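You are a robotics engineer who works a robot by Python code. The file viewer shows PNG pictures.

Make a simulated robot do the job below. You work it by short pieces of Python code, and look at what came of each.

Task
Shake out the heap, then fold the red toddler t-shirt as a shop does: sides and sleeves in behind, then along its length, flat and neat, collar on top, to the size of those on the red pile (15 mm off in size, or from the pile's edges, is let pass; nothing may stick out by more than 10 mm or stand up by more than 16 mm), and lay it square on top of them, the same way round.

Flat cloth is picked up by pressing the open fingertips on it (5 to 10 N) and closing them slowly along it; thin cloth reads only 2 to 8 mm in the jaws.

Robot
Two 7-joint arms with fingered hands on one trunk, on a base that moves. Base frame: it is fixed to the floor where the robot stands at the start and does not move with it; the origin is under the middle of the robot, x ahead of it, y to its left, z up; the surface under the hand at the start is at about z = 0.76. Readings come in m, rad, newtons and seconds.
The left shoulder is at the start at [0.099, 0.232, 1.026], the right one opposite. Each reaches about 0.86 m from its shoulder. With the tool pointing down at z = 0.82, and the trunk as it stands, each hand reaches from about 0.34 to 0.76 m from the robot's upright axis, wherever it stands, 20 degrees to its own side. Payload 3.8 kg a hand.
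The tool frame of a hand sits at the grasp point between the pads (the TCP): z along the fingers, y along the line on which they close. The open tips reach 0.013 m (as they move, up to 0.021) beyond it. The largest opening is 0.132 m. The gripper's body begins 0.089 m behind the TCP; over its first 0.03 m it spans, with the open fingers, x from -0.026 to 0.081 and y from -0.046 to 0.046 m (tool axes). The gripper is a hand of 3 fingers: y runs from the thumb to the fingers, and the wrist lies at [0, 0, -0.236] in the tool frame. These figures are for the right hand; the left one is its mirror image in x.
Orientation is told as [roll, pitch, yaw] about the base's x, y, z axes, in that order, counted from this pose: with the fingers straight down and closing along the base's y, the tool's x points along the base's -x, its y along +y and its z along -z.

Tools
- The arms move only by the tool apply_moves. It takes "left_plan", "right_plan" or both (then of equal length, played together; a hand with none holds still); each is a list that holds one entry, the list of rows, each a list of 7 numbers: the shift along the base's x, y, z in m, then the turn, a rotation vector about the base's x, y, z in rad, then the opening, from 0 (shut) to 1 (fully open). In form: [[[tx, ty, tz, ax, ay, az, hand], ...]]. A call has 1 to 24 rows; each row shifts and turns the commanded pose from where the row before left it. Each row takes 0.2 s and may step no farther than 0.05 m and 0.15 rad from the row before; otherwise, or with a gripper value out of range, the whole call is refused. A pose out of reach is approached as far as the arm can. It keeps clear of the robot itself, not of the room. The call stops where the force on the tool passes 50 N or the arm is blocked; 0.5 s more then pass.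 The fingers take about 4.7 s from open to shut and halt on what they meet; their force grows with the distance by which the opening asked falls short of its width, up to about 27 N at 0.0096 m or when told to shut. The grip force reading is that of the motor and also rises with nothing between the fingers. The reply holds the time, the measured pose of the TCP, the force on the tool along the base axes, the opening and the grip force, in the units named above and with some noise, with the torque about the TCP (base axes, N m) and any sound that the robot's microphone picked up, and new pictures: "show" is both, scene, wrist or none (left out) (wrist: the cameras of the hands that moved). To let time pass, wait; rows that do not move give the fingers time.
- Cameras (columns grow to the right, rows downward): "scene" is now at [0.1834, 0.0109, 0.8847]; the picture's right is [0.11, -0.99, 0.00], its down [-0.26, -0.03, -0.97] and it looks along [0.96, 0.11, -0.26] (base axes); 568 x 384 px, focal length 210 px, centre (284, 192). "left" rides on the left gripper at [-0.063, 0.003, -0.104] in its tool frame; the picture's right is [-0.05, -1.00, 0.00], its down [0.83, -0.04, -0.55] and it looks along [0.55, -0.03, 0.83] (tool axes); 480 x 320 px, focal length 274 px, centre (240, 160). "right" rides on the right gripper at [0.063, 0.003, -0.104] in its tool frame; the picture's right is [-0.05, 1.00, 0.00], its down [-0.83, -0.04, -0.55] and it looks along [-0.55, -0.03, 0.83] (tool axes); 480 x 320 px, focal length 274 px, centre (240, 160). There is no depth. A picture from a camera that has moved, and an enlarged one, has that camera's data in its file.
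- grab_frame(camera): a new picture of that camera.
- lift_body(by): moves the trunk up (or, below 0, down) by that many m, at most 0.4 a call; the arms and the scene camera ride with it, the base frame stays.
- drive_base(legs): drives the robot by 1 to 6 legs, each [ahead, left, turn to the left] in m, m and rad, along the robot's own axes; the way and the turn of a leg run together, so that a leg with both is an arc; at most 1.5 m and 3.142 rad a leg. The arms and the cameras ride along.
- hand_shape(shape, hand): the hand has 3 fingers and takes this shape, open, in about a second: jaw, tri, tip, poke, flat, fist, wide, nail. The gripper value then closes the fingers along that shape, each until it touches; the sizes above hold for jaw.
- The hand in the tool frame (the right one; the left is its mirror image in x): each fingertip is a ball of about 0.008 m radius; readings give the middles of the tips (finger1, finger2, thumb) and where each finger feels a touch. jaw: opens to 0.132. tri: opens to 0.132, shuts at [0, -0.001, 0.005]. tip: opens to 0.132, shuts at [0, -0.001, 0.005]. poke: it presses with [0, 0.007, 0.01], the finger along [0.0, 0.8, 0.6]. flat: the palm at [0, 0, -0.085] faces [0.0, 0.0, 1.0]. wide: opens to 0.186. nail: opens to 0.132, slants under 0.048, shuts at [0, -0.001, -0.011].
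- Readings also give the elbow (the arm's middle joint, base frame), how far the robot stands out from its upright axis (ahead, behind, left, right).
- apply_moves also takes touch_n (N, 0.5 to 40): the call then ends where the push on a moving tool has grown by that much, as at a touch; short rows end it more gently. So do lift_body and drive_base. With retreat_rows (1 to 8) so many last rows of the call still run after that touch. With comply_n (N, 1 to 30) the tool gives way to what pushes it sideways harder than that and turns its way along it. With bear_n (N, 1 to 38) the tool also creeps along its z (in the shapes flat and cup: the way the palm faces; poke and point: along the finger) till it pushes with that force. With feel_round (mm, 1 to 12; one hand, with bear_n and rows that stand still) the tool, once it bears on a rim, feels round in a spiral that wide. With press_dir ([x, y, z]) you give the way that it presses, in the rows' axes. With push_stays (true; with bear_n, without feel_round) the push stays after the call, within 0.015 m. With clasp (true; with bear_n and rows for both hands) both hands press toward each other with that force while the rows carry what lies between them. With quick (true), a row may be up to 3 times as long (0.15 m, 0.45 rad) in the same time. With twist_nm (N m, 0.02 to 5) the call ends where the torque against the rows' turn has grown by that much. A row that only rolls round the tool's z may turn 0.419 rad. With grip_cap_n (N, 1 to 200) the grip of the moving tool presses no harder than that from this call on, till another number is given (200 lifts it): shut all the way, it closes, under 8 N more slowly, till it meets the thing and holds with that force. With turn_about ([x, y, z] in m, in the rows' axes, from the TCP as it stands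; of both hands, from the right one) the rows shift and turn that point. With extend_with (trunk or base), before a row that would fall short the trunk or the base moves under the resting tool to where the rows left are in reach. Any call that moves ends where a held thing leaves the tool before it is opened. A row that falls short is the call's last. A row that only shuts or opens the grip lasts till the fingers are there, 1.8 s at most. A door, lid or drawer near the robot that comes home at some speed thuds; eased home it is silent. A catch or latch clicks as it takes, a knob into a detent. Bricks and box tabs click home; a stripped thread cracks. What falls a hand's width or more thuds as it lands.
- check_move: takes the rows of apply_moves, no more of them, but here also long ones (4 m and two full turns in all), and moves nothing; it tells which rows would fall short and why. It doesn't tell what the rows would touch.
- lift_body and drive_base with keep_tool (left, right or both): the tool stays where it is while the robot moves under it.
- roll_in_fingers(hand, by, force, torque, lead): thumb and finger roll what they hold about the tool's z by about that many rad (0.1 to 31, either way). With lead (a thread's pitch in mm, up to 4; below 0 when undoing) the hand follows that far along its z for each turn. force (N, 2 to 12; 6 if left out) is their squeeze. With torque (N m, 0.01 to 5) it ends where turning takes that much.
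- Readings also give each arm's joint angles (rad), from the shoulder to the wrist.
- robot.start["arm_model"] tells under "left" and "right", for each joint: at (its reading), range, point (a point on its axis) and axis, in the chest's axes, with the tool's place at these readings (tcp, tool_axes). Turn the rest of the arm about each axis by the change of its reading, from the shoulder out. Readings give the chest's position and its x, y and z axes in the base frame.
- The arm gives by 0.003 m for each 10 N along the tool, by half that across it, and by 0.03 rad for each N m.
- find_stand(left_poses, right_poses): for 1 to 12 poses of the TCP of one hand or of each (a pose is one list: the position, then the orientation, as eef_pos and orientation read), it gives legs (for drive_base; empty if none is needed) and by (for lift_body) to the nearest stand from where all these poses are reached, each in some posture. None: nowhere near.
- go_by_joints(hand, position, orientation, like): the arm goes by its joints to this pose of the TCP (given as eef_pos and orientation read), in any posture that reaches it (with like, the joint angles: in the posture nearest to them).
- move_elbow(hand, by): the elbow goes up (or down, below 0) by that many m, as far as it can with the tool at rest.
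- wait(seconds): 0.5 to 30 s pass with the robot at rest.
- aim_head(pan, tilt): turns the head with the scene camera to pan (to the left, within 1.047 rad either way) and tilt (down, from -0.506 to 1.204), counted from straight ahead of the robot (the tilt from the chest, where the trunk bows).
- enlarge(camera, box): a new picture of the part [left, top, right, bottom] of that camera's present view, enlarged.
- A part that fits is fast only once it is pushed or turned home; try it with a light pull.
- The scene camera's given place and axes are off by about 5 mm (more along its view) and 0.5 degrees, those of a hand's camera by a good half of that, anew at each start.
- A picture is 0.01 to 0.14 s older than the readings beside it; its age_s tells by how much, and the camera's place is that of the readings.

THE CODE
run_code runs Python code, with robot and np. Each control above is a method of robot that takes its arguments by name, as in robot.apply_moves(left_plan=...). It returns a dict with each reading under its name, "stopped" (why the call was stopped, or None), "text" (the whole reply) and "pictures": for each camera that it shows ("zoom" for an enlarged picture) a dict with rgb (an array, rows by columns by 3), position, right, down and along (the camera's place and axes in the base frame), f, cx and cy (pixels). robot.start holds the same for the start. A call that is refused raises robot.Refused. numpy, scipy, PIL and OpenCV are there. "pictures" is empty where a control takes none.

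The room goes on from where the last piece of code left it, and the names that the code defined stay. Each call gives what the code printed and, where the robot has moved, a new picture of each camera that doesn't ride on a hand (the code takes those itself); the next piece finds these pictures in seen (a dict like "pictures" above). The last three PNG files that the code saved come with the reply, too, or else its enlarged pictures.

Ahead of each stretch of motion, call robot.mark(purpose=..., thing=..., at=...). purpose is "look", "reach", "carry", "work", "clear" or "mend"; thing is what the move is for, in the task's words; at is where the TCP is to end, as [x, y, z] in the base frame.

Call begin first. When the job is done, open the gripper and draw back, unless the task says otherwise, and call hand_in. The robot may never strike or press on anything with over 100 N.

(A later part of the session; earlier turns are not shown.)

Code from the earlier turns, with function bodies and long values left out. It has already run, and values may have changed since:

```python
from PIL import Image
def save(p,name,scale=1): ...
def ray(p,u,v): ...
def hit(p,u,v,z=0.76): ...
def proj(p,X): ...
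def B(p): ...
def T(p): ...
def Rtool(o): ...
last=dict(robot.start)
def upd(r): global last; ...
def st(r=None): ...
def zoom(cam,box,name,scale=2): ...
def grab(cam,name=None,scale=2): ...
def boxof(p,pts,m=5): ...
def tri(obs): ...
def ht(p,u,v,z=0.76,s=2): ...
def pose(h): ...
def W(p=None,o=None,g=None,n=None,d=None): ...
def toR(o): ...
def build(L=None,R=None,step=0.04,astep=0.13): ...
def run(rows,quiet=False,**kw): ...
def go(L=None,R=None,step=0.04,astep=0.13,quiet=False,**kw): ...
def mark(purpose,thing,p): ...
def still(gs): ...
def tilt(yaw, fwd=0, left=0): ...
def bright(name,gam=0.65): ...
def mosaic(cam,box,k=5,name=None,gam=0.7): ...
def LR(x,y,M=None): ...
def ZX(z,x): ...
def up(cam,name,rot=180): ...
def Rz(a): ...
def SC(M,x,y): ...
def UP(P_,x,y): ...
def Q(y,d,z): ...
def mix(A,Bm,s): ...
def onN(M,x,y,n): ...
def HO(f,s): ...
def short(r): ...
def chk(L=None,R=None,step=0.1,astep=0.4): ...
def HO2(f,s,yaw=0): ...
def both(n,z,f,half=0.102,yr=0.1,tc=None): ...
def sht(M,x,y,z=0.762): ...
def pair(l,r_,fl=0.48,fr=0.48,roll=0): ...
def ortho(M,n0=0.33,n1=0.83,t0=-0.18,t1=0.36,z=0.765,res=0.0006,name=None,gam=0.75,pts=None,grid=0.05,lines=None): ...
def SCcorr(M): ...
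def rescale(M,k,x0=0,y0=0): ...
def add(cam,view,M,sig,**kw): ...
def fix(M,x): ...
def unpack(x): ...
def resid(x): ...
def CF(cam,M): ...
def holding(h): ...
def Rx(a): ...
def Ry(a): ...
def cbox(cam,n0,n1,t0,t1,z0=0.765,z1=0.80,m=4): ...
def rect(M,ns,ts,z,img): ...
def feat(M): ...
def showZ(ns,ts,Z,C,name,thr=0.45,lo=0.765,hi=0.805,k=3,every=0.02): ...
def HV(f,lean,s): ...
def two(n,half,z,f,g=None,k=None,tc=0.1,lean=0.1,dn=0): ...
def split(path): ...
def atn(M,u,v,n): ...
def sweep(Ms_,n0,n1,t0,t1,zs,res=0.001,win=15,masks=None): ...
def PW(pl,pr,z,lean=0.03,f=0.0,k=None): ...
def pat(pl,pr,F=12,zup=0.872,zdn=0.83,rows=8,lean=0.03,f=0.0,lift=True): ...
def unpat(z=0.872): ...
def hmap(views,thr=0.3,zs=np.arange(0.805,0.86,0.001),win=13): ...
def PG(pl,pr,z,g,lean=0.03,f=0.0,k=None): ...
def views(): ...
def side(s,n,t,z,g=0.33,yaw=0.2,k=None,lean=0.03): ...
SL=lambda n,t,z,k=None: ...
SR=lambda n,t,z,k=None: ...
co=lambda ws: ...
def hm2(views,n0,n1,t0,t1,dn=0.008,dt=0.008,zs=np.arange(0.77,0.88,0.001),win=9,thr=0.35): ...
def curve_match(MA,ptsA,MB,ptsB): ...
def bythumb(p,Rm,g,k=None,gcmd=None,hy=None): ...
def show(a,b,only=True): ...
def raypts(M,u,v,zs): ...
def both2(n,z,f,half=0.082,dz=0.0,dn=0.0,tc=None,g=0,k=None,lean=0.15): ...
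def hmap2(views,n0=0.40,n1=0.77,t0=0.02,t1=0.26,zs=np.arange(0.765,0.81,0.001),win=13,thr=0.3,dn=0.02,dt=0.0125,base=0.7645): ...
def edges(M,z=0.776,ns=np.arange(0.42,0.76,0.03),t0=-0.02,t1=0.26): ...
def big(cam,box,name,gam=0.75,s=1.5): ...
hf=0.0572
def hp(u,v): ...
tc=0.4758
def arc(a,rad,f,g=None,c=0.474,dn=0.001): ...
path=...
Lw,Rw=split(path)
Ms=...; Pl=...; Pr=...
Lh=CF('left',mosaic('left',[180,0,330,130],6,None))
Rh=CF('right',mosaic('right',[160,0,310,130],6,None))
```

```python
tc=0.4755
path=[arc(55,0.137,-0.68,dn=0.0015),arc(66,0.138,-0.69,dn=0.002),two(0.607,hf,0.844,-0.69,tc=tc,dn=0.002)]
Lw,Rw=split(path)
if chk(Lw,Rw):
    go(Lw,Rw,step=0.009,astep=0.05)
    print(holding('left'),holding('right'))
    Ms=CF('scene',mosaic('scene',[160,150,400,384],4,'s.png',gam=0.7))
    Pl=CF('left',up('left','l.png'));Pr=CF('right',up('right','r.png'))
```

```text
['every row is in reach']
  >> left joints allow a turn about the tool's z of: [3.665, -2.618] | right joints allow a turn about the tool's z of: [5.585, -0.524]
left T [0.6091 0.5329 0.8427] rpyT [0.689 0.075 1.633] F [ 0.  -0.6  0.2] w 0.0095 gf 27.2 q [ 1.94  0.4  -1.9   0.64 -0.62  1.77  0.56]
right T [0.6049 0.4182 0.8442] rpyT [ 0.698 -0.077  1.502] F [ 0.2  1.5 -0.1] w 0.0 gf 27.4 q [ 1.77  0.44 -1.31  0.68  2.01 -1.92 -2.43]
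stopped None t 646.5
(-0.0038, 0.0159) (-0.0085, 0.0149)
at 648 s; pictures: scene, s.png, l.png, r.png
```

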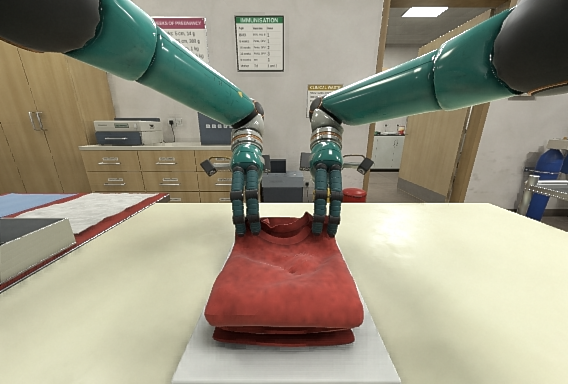

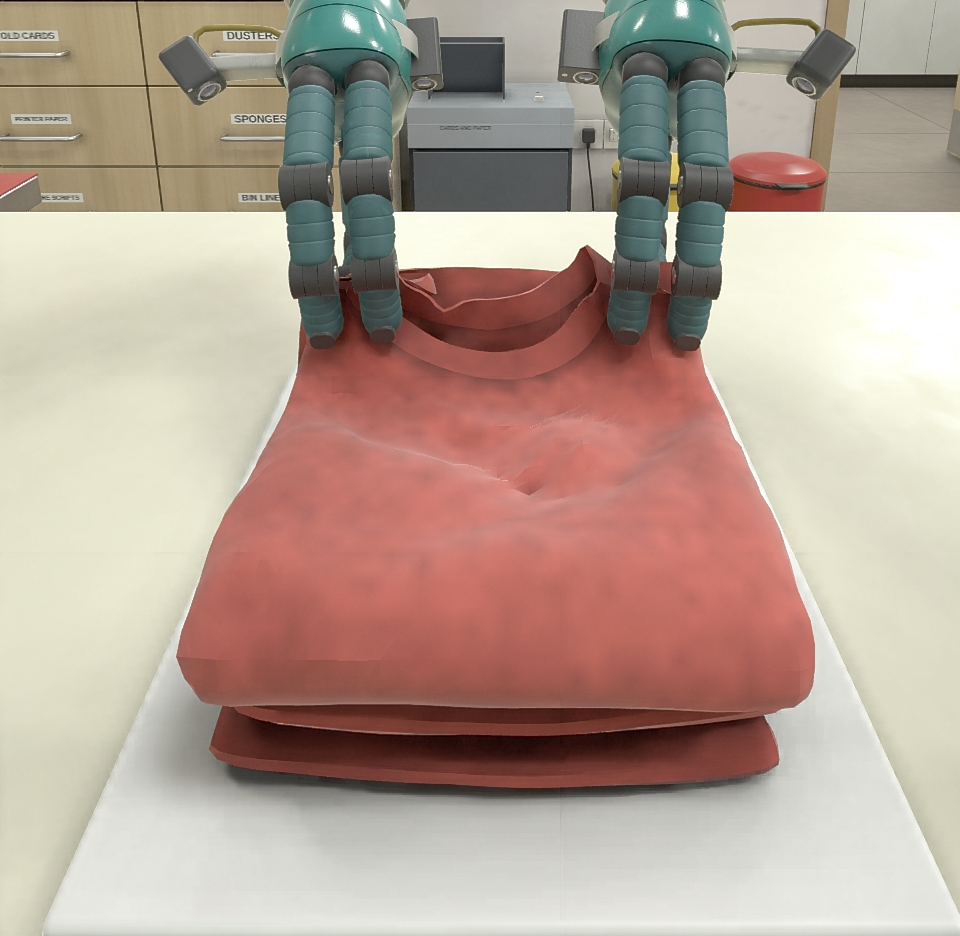

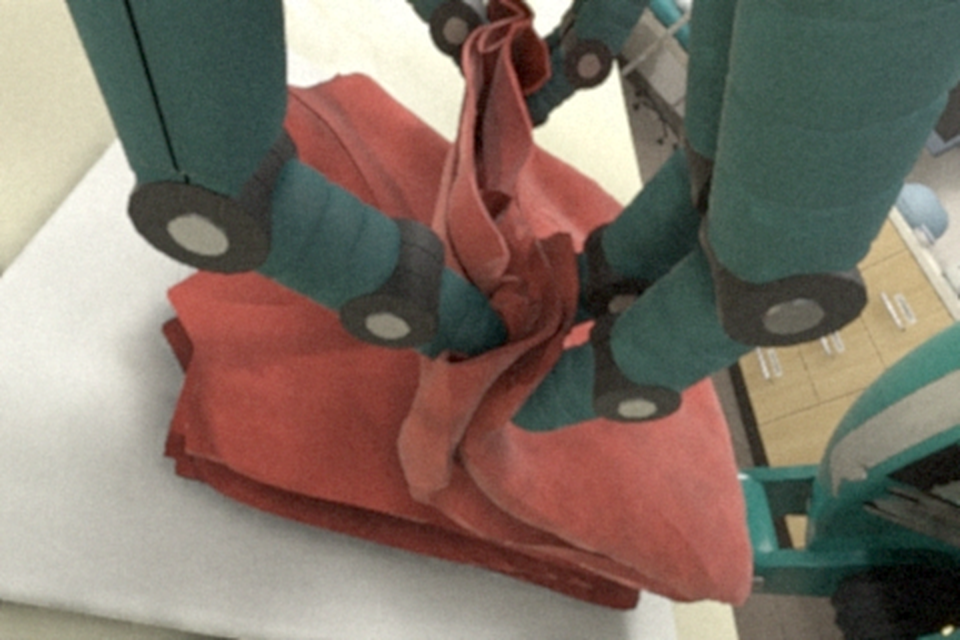

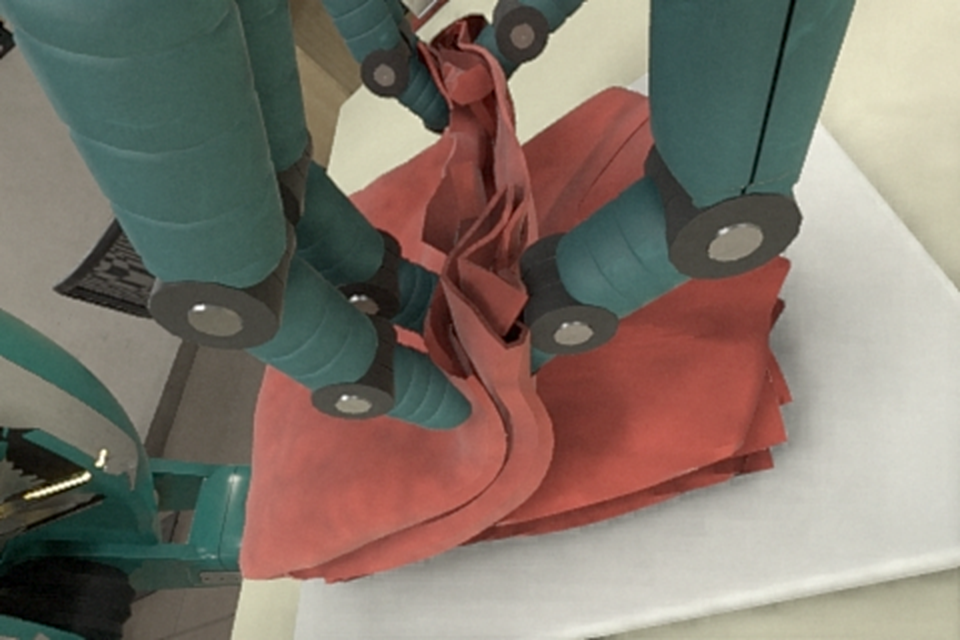

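```python
print('foldL',tri([(Ms,178,657),(Pl,*hp(743,604))]),tri([(Ms,203,700),(Pl,*hp(675,600))]))
print('foldR',tri([(Ms,814,655),(Pr,*hp(243,576))]),tri([(Ms,800,704),(Pr,*hp(270,578))]))
print('pile low L',tri([(Ms,210,752),(Pl,*hp(634,608))]),'R',tri([(Ms,777,765),(Pr,*hp(330,582))]))
print('pile neckL',T(hit(Pl,*hp(168,293),0.801)).round(4),'neckR',T(hit(Pr,*hp(790,261),0.806)).round(4))
print('pile shL',T(hit(Pl,*hp(186,452),0.80)).round(4),'shR',T(hit(Pr,*hp(742,450),0.803)).round(4))
Lh=CF('left',mosaic('left',[80,0,300,130],5,None))
Rh=CF('right',mosaic('right',[180,0,400,130],5,None))
Image.fromarray(np.vstack([Rh['rgb'],Lh['rgb']])).rotate(180).save('lr.png')
for ff,n in((-0.69,0.614),(-0.66,0.617),(-0.62,0.62)):
    Lw,Rw=split([two(n,hf,0.8405,ff,tc=tc,dn=0.002)]);chk(Lw,Rw)
```

```text
foldL (array([0.4699, 0.5594, 0.82  ]), array([0.0005, 0.0005])) (array([0.4762, 0.557 , 0.7987]), array([0.001, 0.001]))
foldR (array([0.476 , 0.3981, 0.8149]), array([0.0015, 0.0015])) (array([0.4725, 0.4009, 0.8022]), array([0.0008, 0.0008]))
pile low L (array([0.4759, 0.5571, 0.7805]), array([0.0008, 0.0008])) R (array([0.475 , 0.4034, 0.7775]), array([0.0004, 0.0004]))
pile neckL [0.6631 0.5264 0.801 ] neckR [0.6665 0.4271 0.806 ]
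pile shL [0.6465 0.5589 0.8   ] shR [0.6419 0.3915 0.803 ]
['every row is in reach']
['every row is in reach']
['every row is in reach']
at 648 s; pictures: scene, lr.png
```

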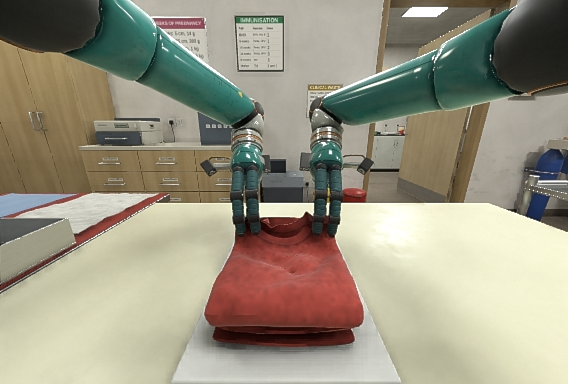

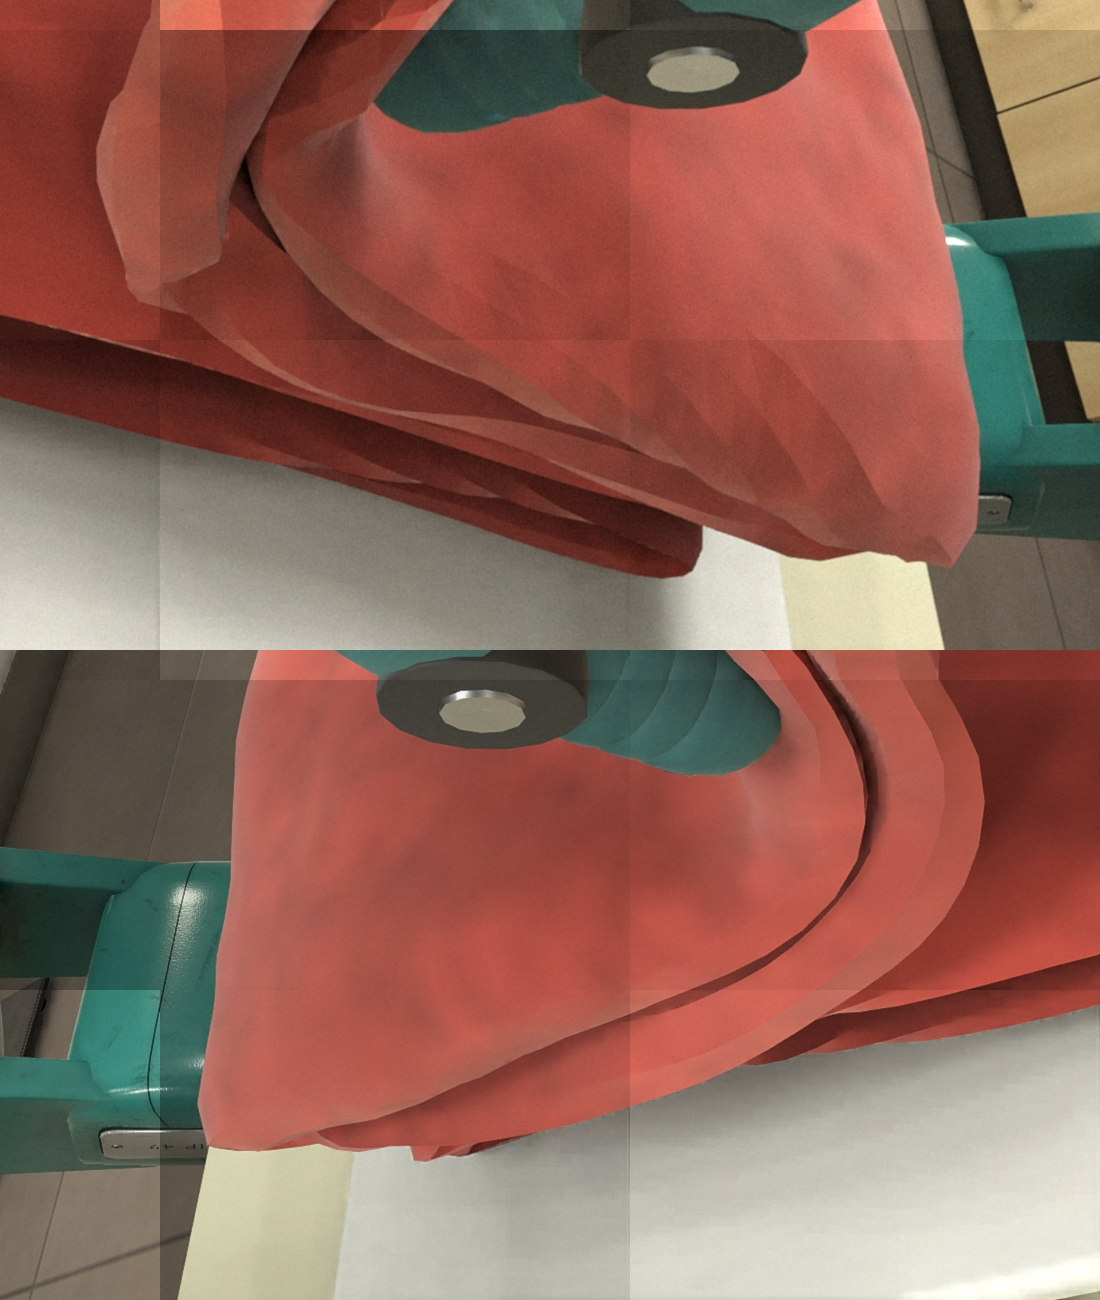

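```python
tc=0.4757
rel=[two(0.6105,hf,0.8405,-0.69,0,tc=tc,dn=0.002,k=2),two(0.612,hf,0.844,-0.69,0.27,tc=tc,dn=0.002,k=6),two(0.643,hf,0.842,-0.58,0.27,tc=tc,dn=0.002),two(0.668,hf,0.842,-0.46,0.27,tc=tc,dn=0.001),two(0.692,hf,0.85,-0.33,0.27,tc=tc),two(0.695,hf,0.885,-0.2,0.27,tc=tc)]
Lw,Rw=split(rel)
if chk(Lw,Rw):
    mark('clear','red toddler t-shirt',[0.695,tc,0.885])
    go(Lw,Rw,step=0.009,astep=0.05)
    Ms=CF('scene',mosaic('scene',[160,150,400,384],4,'s.png',gam=0.7))
    Pl=CF('left',up('left','l.png'));Pr=CF('right',up('right','r.png'))
```

```text
['every row is in reach']
  >> left joints allow a turn about the tool's z of: [3.665, -2.618] | right joints allow a turn about the tool's z of: [5.585, -0.524]
left T [0.6939 0.5331 0.8856] rpyT [0.209 0.105 1.59 ] F [0.1 0.3 0.3] w 0.0361 gf 0.0 q [ 2.15  0.56 -1.96  0.91 -0.76  1.37  0.6 ]
right T [0.6943 0.4189 0.8852] rpyT [ 0.201 -0.095  1.55 ] F [ 0.3  1.1 -0.2] w 0.0376 gf 0.0 q [ 1.92  0.58 -1.37  0.92  1.84 -1.6  -2.38]
stopped None t 653.7
at 654 s; pictures: scene, s.png, l.png, r.png
```

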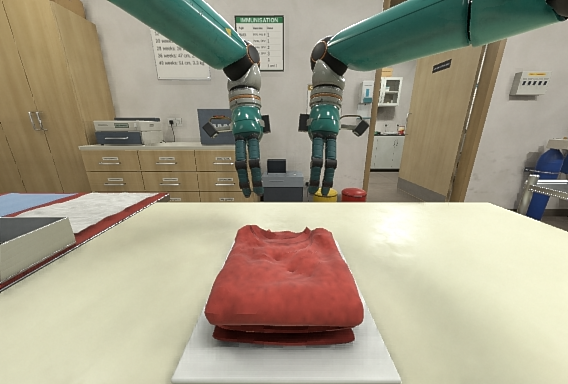

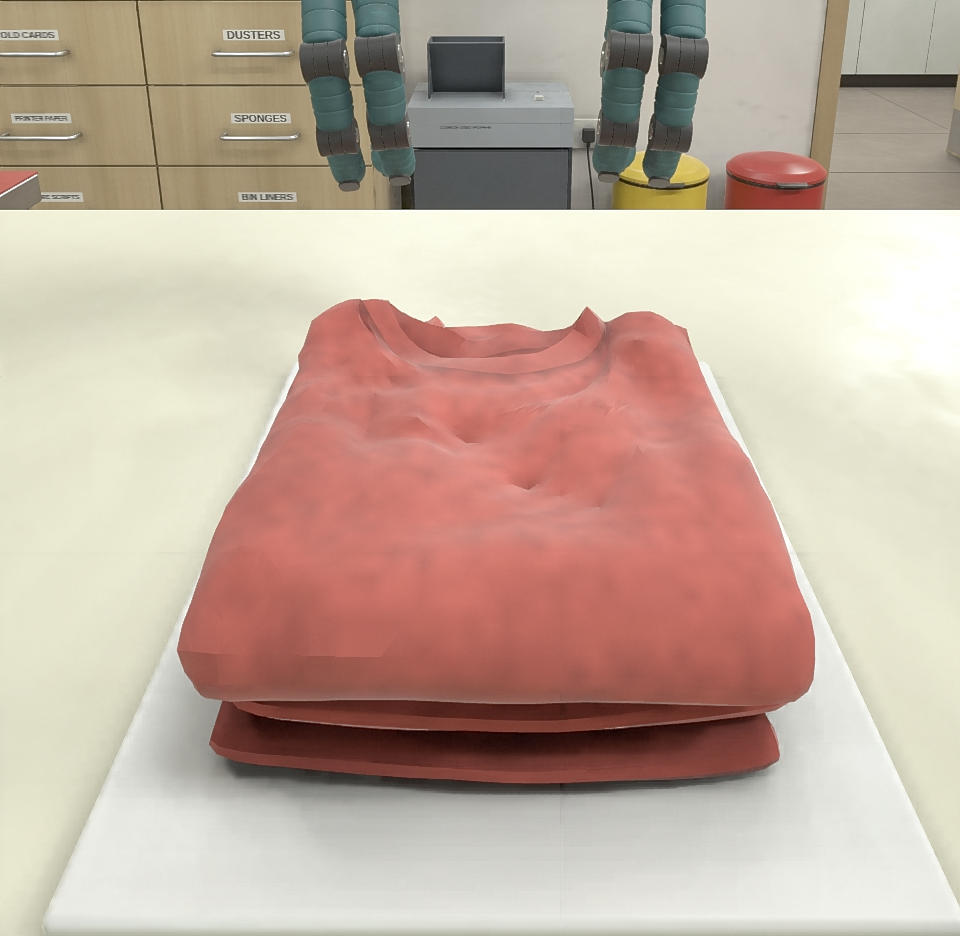

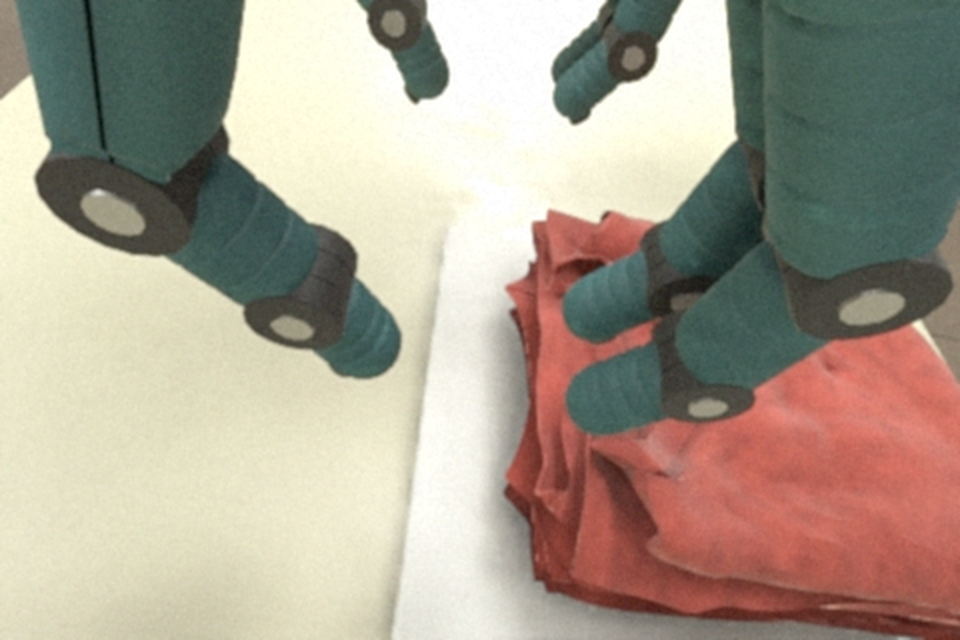

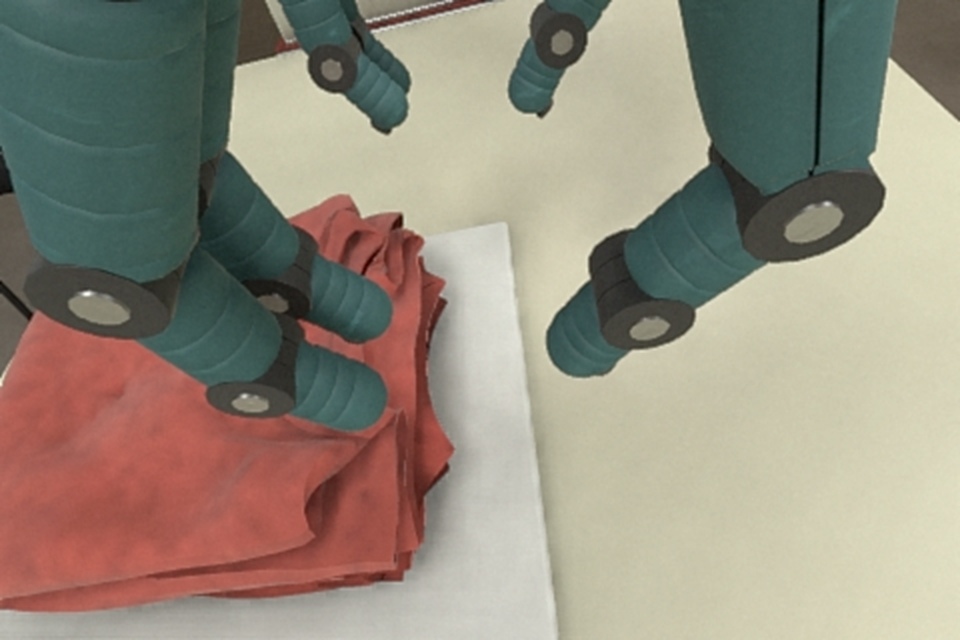

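```python
Lh0=CF('left',mosaic('left',[0,0,240,230],5,None));Rh0=CF('right',mosaic('right',[240,0,480,230],5,None));Ms0=Ms
Image.fromarray(((Lh0['rgb']/255.)**0.8*255).astype(np.uint8)).rotate(180).save('l.png');Image.fromarray(((Rh0['rgb']/255.)**0.8*255).astype(np.uint8)).rotate(180).save('r.png')
H_,C_=hmap([Lh0,Rh0,Ms0],zs=np.arange(0.805,0.87,0.001))
```

```text
0.560 0.548 0.535 0.523 0.510 0.498 0.485 0.473 0.460 0.448 0.435 0.423 0.410 0.398
0.645     12    12     .     .     .     .    13     .     .     .     .     .     .     .
0.633     12    13     .     .     .     .     .     .     .     .     .     .     .     .
0.620      .    38     .     5     5     .     .     .     .     .    21     .     6     .
0.608      .    33     8    27    15     .     .     .     .     .    21    42     .    25
0.595      .    21    23    25    25     .     .     .     .     .    25    41    40     8
0.583     18    18     6    24    25     9     .     .     .    26    26     .    22    22
0.570     14     .    25    25    26    28     .     .    33    51    52    20    20     .
0.558     14    16    15    28    28    27    10    25     .    27    25    26    29    23
0.545     12     .    15    32    27    16    47    25    56    26    25    27    30    15
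0.533      .     .    42    32    32    57    57    23    23    24    27    28     .    15
0.520      .     .     .    36     .    56    57     .     .    43     .     .     .    14
0.508      .    15    16     .     .    30    46     .     .     .    20     .     .     .
0.495      .     .     .    14    15    30    31     .    33     .     5     5     .     .
0.483      .     .     .     5    20     .    23     .     6     .     6     .     .     .
0.470      .     .     .     .    20    17    15    22     .    23     .     .     .     .
at 654 s; pictures: l.png, r.png
```

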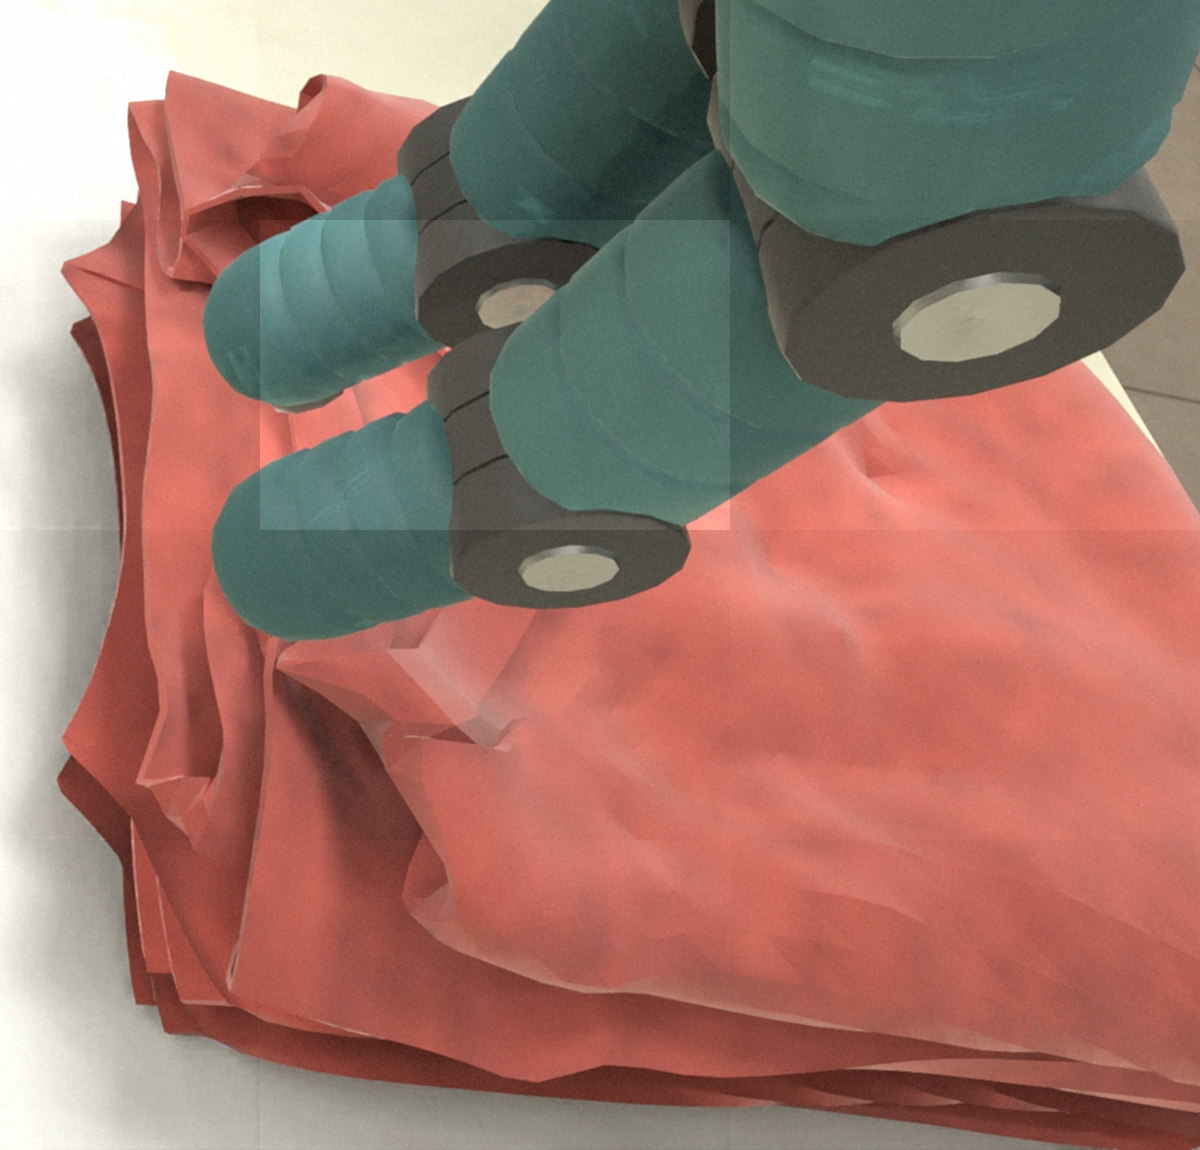

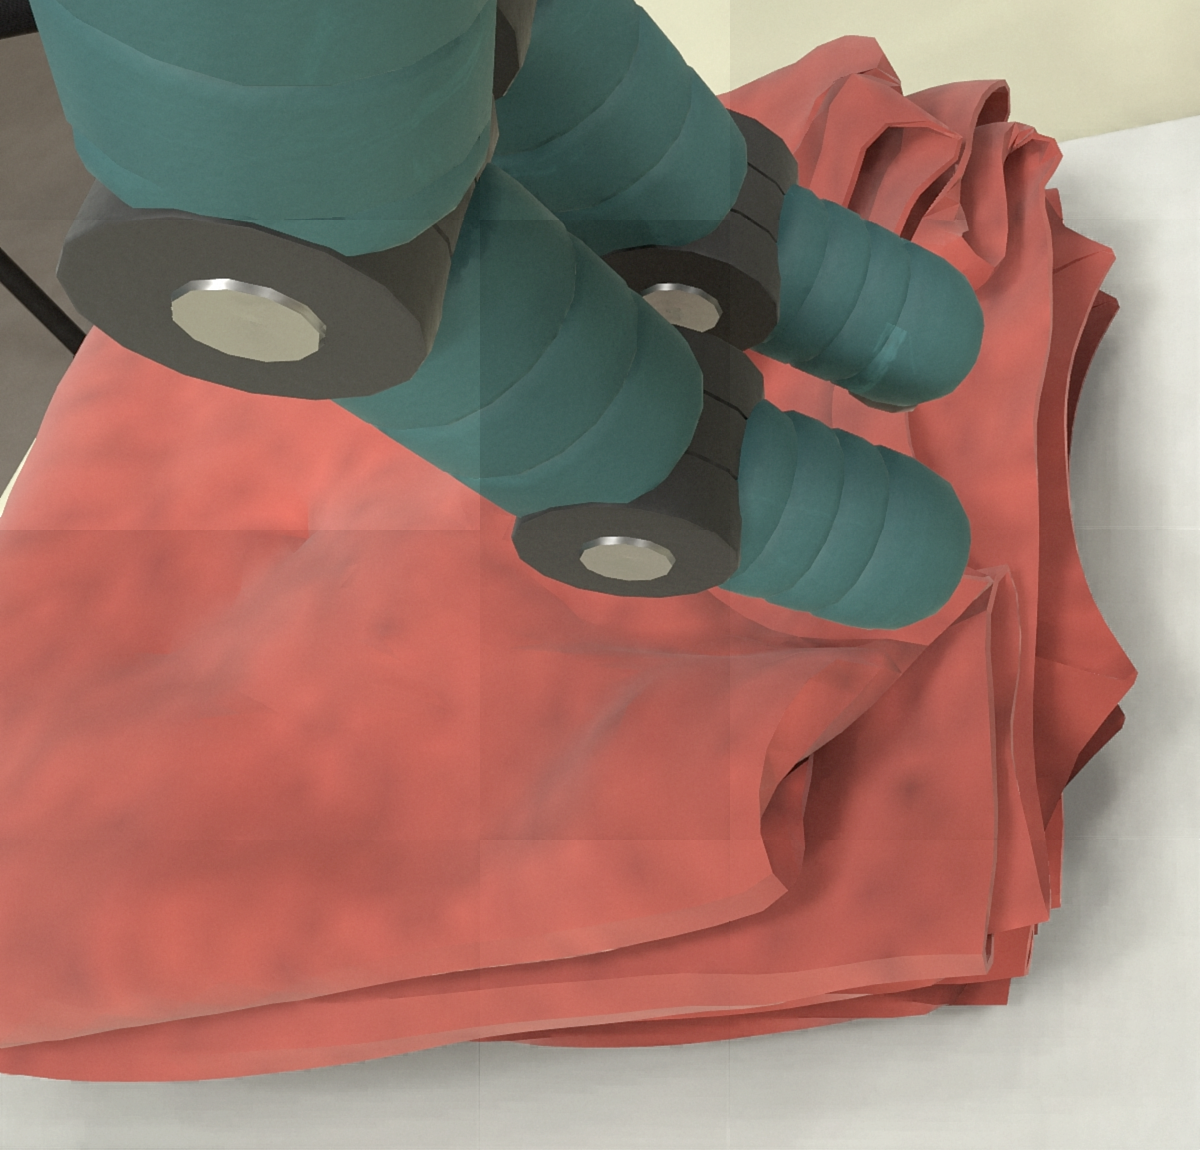

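```python
tc=0.478
Lw,Rw=split([two(0.655,0.058,0.905,-0.1,0.0,tc=tc,lean=0.07),two(0.595,0.058,0.905,0.0,0.0,tc=tc,lean=0.04)])
if chk(Lw,Rw):
    mark('reach','red toddler t-shirt',[0.595,tc,0.905])
    go(Lw,Rw,step=0.015,astep=0.06)
    Ms=CF('scene',mosaic('scene',[170,205,380,365],6,'s.png',gam=0.8))
    Lh=CF('left',mosaic('left',[60,0,420,250],3,None));Rh=CF('right',mosaic('right',[60,0,420,250],3,None))
    Image.fromarray(Lh['rgb']).rotate(180).save('l.png');Image.fromarray(Rh['rgb']).rotate(180).save('r.png')
```

```text
['every row is in reach']
  >> left joints allow a turn about the tool's z of: [4.189, -2.269] | right joints allow a turn about the tool's z of: [4.887, -1.047]
left T [0.5955 0.5361 0.906 ] rpyT [0.002 0.038 1.578] F [ 0.2 -0.4  0.2] w 0.0 gf 18.3 q [ 2.46  0.78 -2.12  1.72 -0.98  0.96  1.09]
right T [0.596  0.4195 0.9049] rpyT [-0.004 -0.044  1.57 ] F [0.6 1.2 0. ] w 0.0 gf 0.1 q [ 1.95  0.86 -1.39  1.73  1.7  -1.44 -1.86]
stopped None t 655.5
at 655 s; pictures: scene, s.png, l.png, r.png
```

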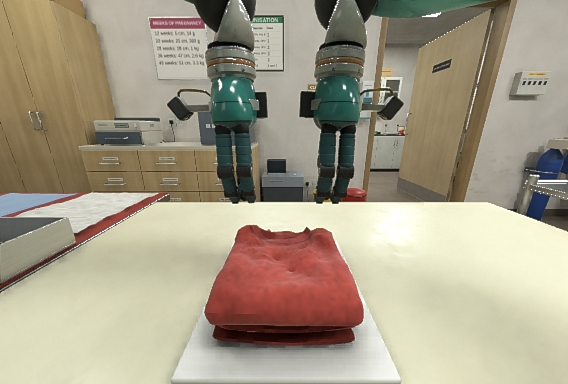

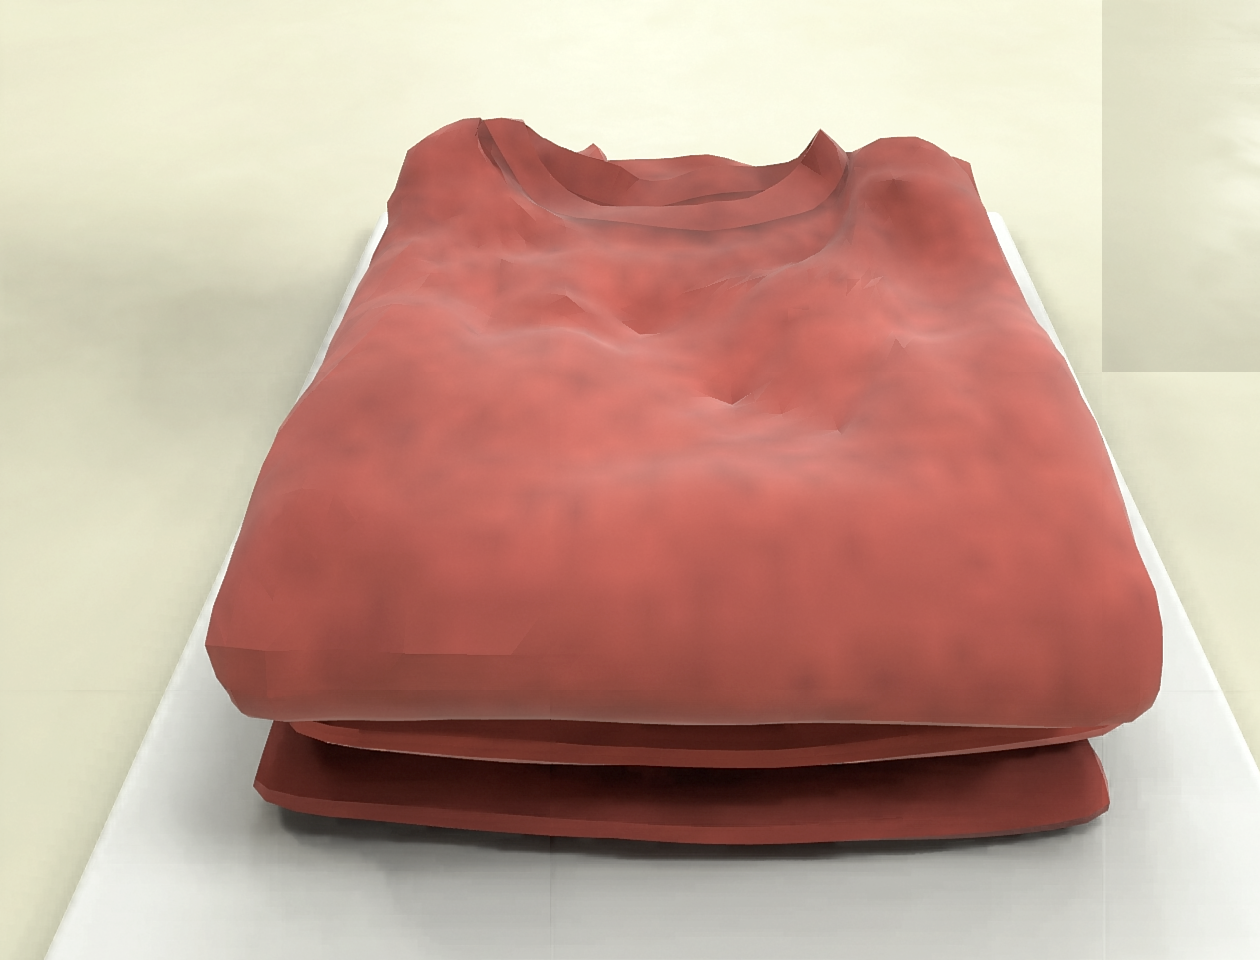

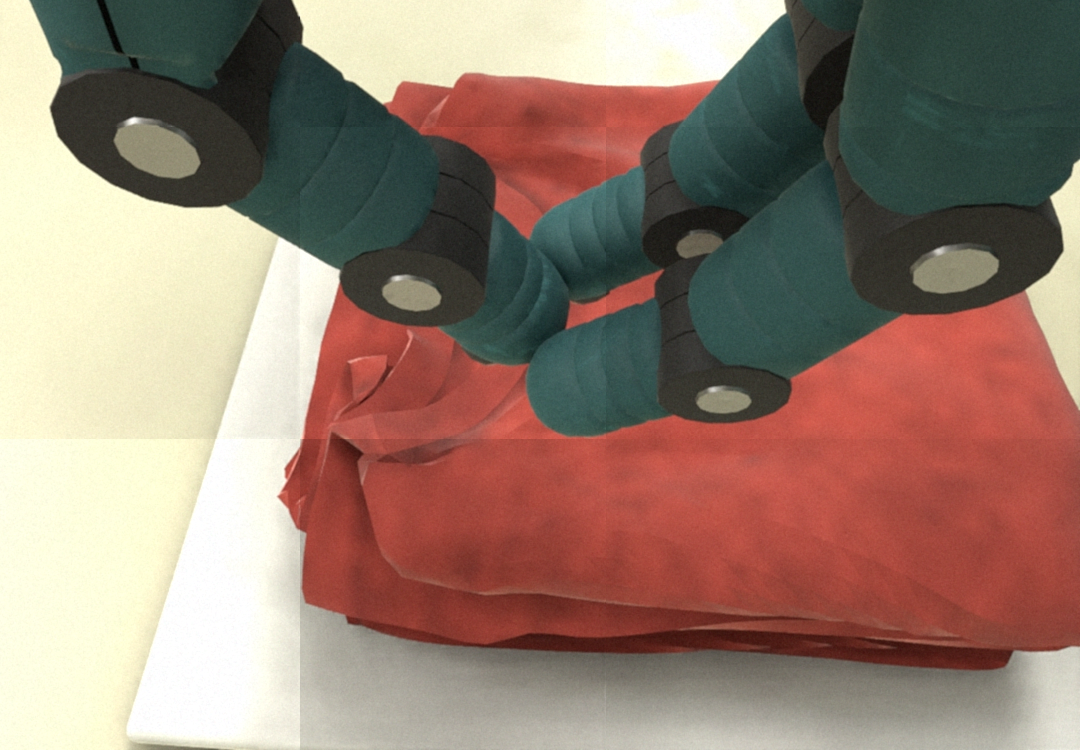

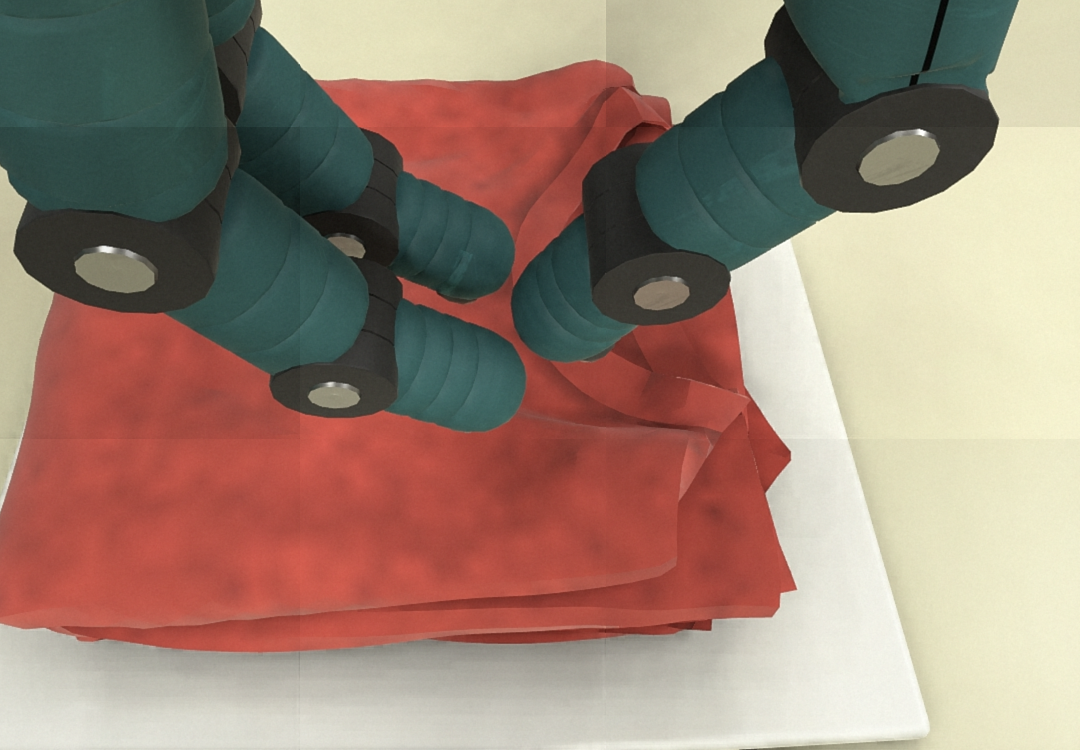

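```python
f5=lambda u,v:(1200-u,1150-v)
f3=lambda u,v:(1080-u,750-v)
print('neckL',tri([(Lh0,*f5(280,660)),(Lh,*f3(332,428)),(Rh0,*f5(958,138))]))
print('neckR',tri([(Rh0,*f5(990,580)),(Rh,*f3(748,399)),(Ms,821,130)]))
print('shL',tri([(Lh0,*f5(410,912)),(Lh,*f3(400,574)),(Ms,407,151)]))
print('shR',tri([(Rh0,*f5(787,890)),(Rh,*f3(676,567)),(Ms,970,163)]))
print('hemL',tri([(Lh0,*f5(231,992)),(Lh,*f3(304,601))]))
print('hemR',tri([(Rh0,*f5(988,972)),(Rh,*f3(775,616))]),tri([(Rh0,*f5(1048,920)),(Rh,*f3(796,589))]))
print('hemL crumple',tri([(Lh0,*f5(138,780)),(Lh,*f3(279,495))]))
print('pile neckR',tri([(Rh0,*f5(1137,675)),(Rh,*f3(791,455))]))
H_,C_=hmap([Lh0,Rh0,Ms,Lh,Rh],zs=np.arange(0.805,0.86,0.001))
a=ortho(Lh,0.45,0.68,0.475,0.585,0.828,0.0003,grid=0.02);b=ortho(Rh,0.45,0.68,0.37,0.48,0.828,0.0003,grid=0.02)
Image.fromarray(np.hstack([a,b])).save('o1.png')
```

```text
neckL (array([0.6446, 0.5243, 0.8288]), array([0.0013, 0.0017, 0.0029]))
neckR (array([0.6529, 0.4399, 0.8236]), array([0.0025, 0.0031, 0.0018]))
shL (array([0.626 , 0.5563, 0.8298]), array([0.0049, 0.0042, 0.0034]))
shR (array([0.6293, 0.4002, 0.8247]), array([0.003 , 0.0032, 0.0025]))
hemL (array([0.6458, 0.5589, 0.811 ]), array([0.0006, 0.0006]))
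hemR (array([0.6512, 0.3948, 0.8046]), array([0.0004, 0.0004])) (array([0.6582, 0.4011, 0.8022]), array([0.0005, 0.0005]))
hemL crumple (array([0.6572, 0.5345, 0.8115]), array([0.0001, 0.0001]))
pile neckR (array([0.6683, 0.439 , 0.7917]), array([0.0005, 0.0005]))
       0.560 0.548 0.535 0.523 0.510 0.498 0.485 0.473 0.460 0.448 0.435 0.423 0.410 0.398
0.645     12     .     .     .     .     .    12     .    15     .     .     .     .    28
0.633      .     .     .     .     .     .     .     .     .     .     .     .    59     .
0.620      .    38     .     5     5     .     .     .     .    26    22     .     .     .
0.608      .    32    31    27    24    11     .     .     .    25     .     .     .    26
0.595     21     .     .    26    25    25    38     .     .    32     .    32    26    26
0.583     25    29    26    25    25     .     .     .     .    26    32     .    23    23
0.570     28    31    30    25    26    28     .     .    33    27    19    21    50    50
0.558     20    59    26    27    28    27    14     .     .    27    26    20    29    49
0.545      .     .    32     .    27    16    47     .     .    26    26    28    31    15
0.533      7     .    43    32    32    57    57    23    23    24    28    29     .    15
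0.520      .    36    36    36     .    56    57    23     .    45    54    36    31     6
0.508     17    36    35    35     .    30    49     .     .    55    30    30    29    27
0.495     17    35    36    35    34    37    31     .    33    31    30     .     .     .
0.483      .    18    37    35    34    35    23     .    34     .     8    10     .     .
0.470      .     5     .    20    20    16    13     .     .    23     .     .     .     .
at 655 s; pictures: o1.png
```

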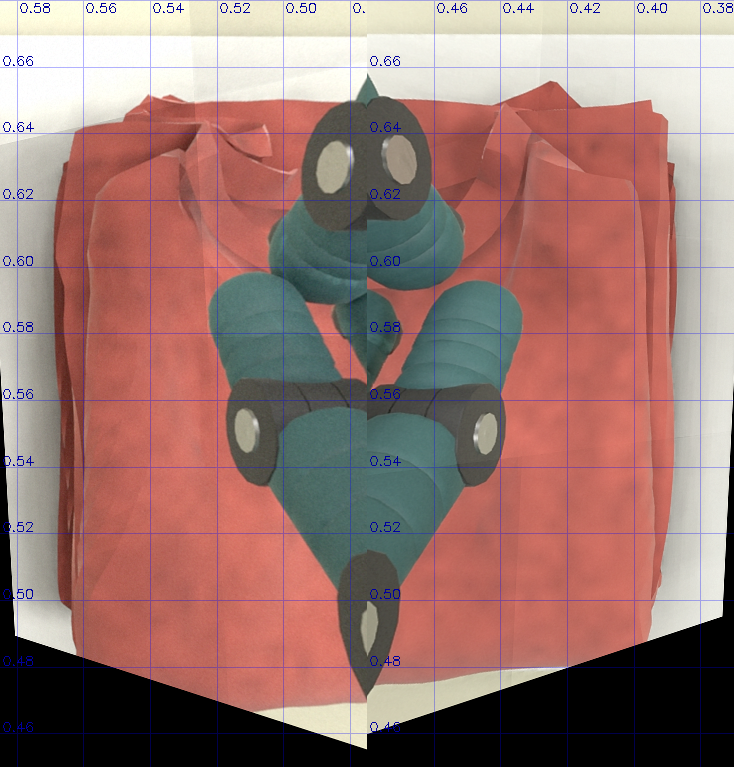

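```python
tc=0.4783
path=[two(0.591,0.059,0.85,0.0,0,tc=tc,lean=0.03),two(0.592,0.059,0.833,0.0,0,k=3,tc=tc,lean=0.03),two(0.5975,0.0593,0.8285,0.0,0,k=3,tc=tc,lean=0.03,dn=0.0003),two(0.6035,0.0597,0.827,0.0,0,k=3,tc=tc,lean=0.03,dn=0.0008)]
Lw,Rw=split(path)
if chk(co(Lw),co(Rw)):
    mark('work','red toddler t-shirt',[0.6035,tc,0.827])
    go(Lw,Rw,step=0.02)
    Ms1=CF('scene',mosaic('scene',[170,205,380,365],6,'s.png',gam=0.8))
    Lh1=CF('left',mosaic('left',[0,0,480,280],3,None));Rh1=CF('right',mosaic('right',[0,0,480,280],3,None))
    Image.fromarray(Lh1['rgb']).rotate(180).save('l.png');Image.fromarray(Rh1['rgb']).rotate(180).save('r.png')
```

```text
['every row is in reach']
  >> left joints allow a turn about the tool's z of: [4.189, -2.269] | right joints allow a turn about the tool's z of: [4.887, -1.047]
left T [0.6046 0.5375 0.8263] rpyT [-0.002  0.03   1.562] F [0.1 0.3 0.5] w 0.0 gf 26.8 q [ 2.31  0.69 -2.16  1.66 -1.08  0.84  1.11]
right T [0.6029 0.4186 0.8263] rpyT [ 0.    -0.026  1.577] F [ 0.3  1.  -0.3] w 0.0 gf 27.3 q [ 1.84  0.79 -1.47  1.67  1.58 -1.34 -1.88]
stopped None t 658.2
at 677 s; pictures: scene, s.png, l.png, r.png
```

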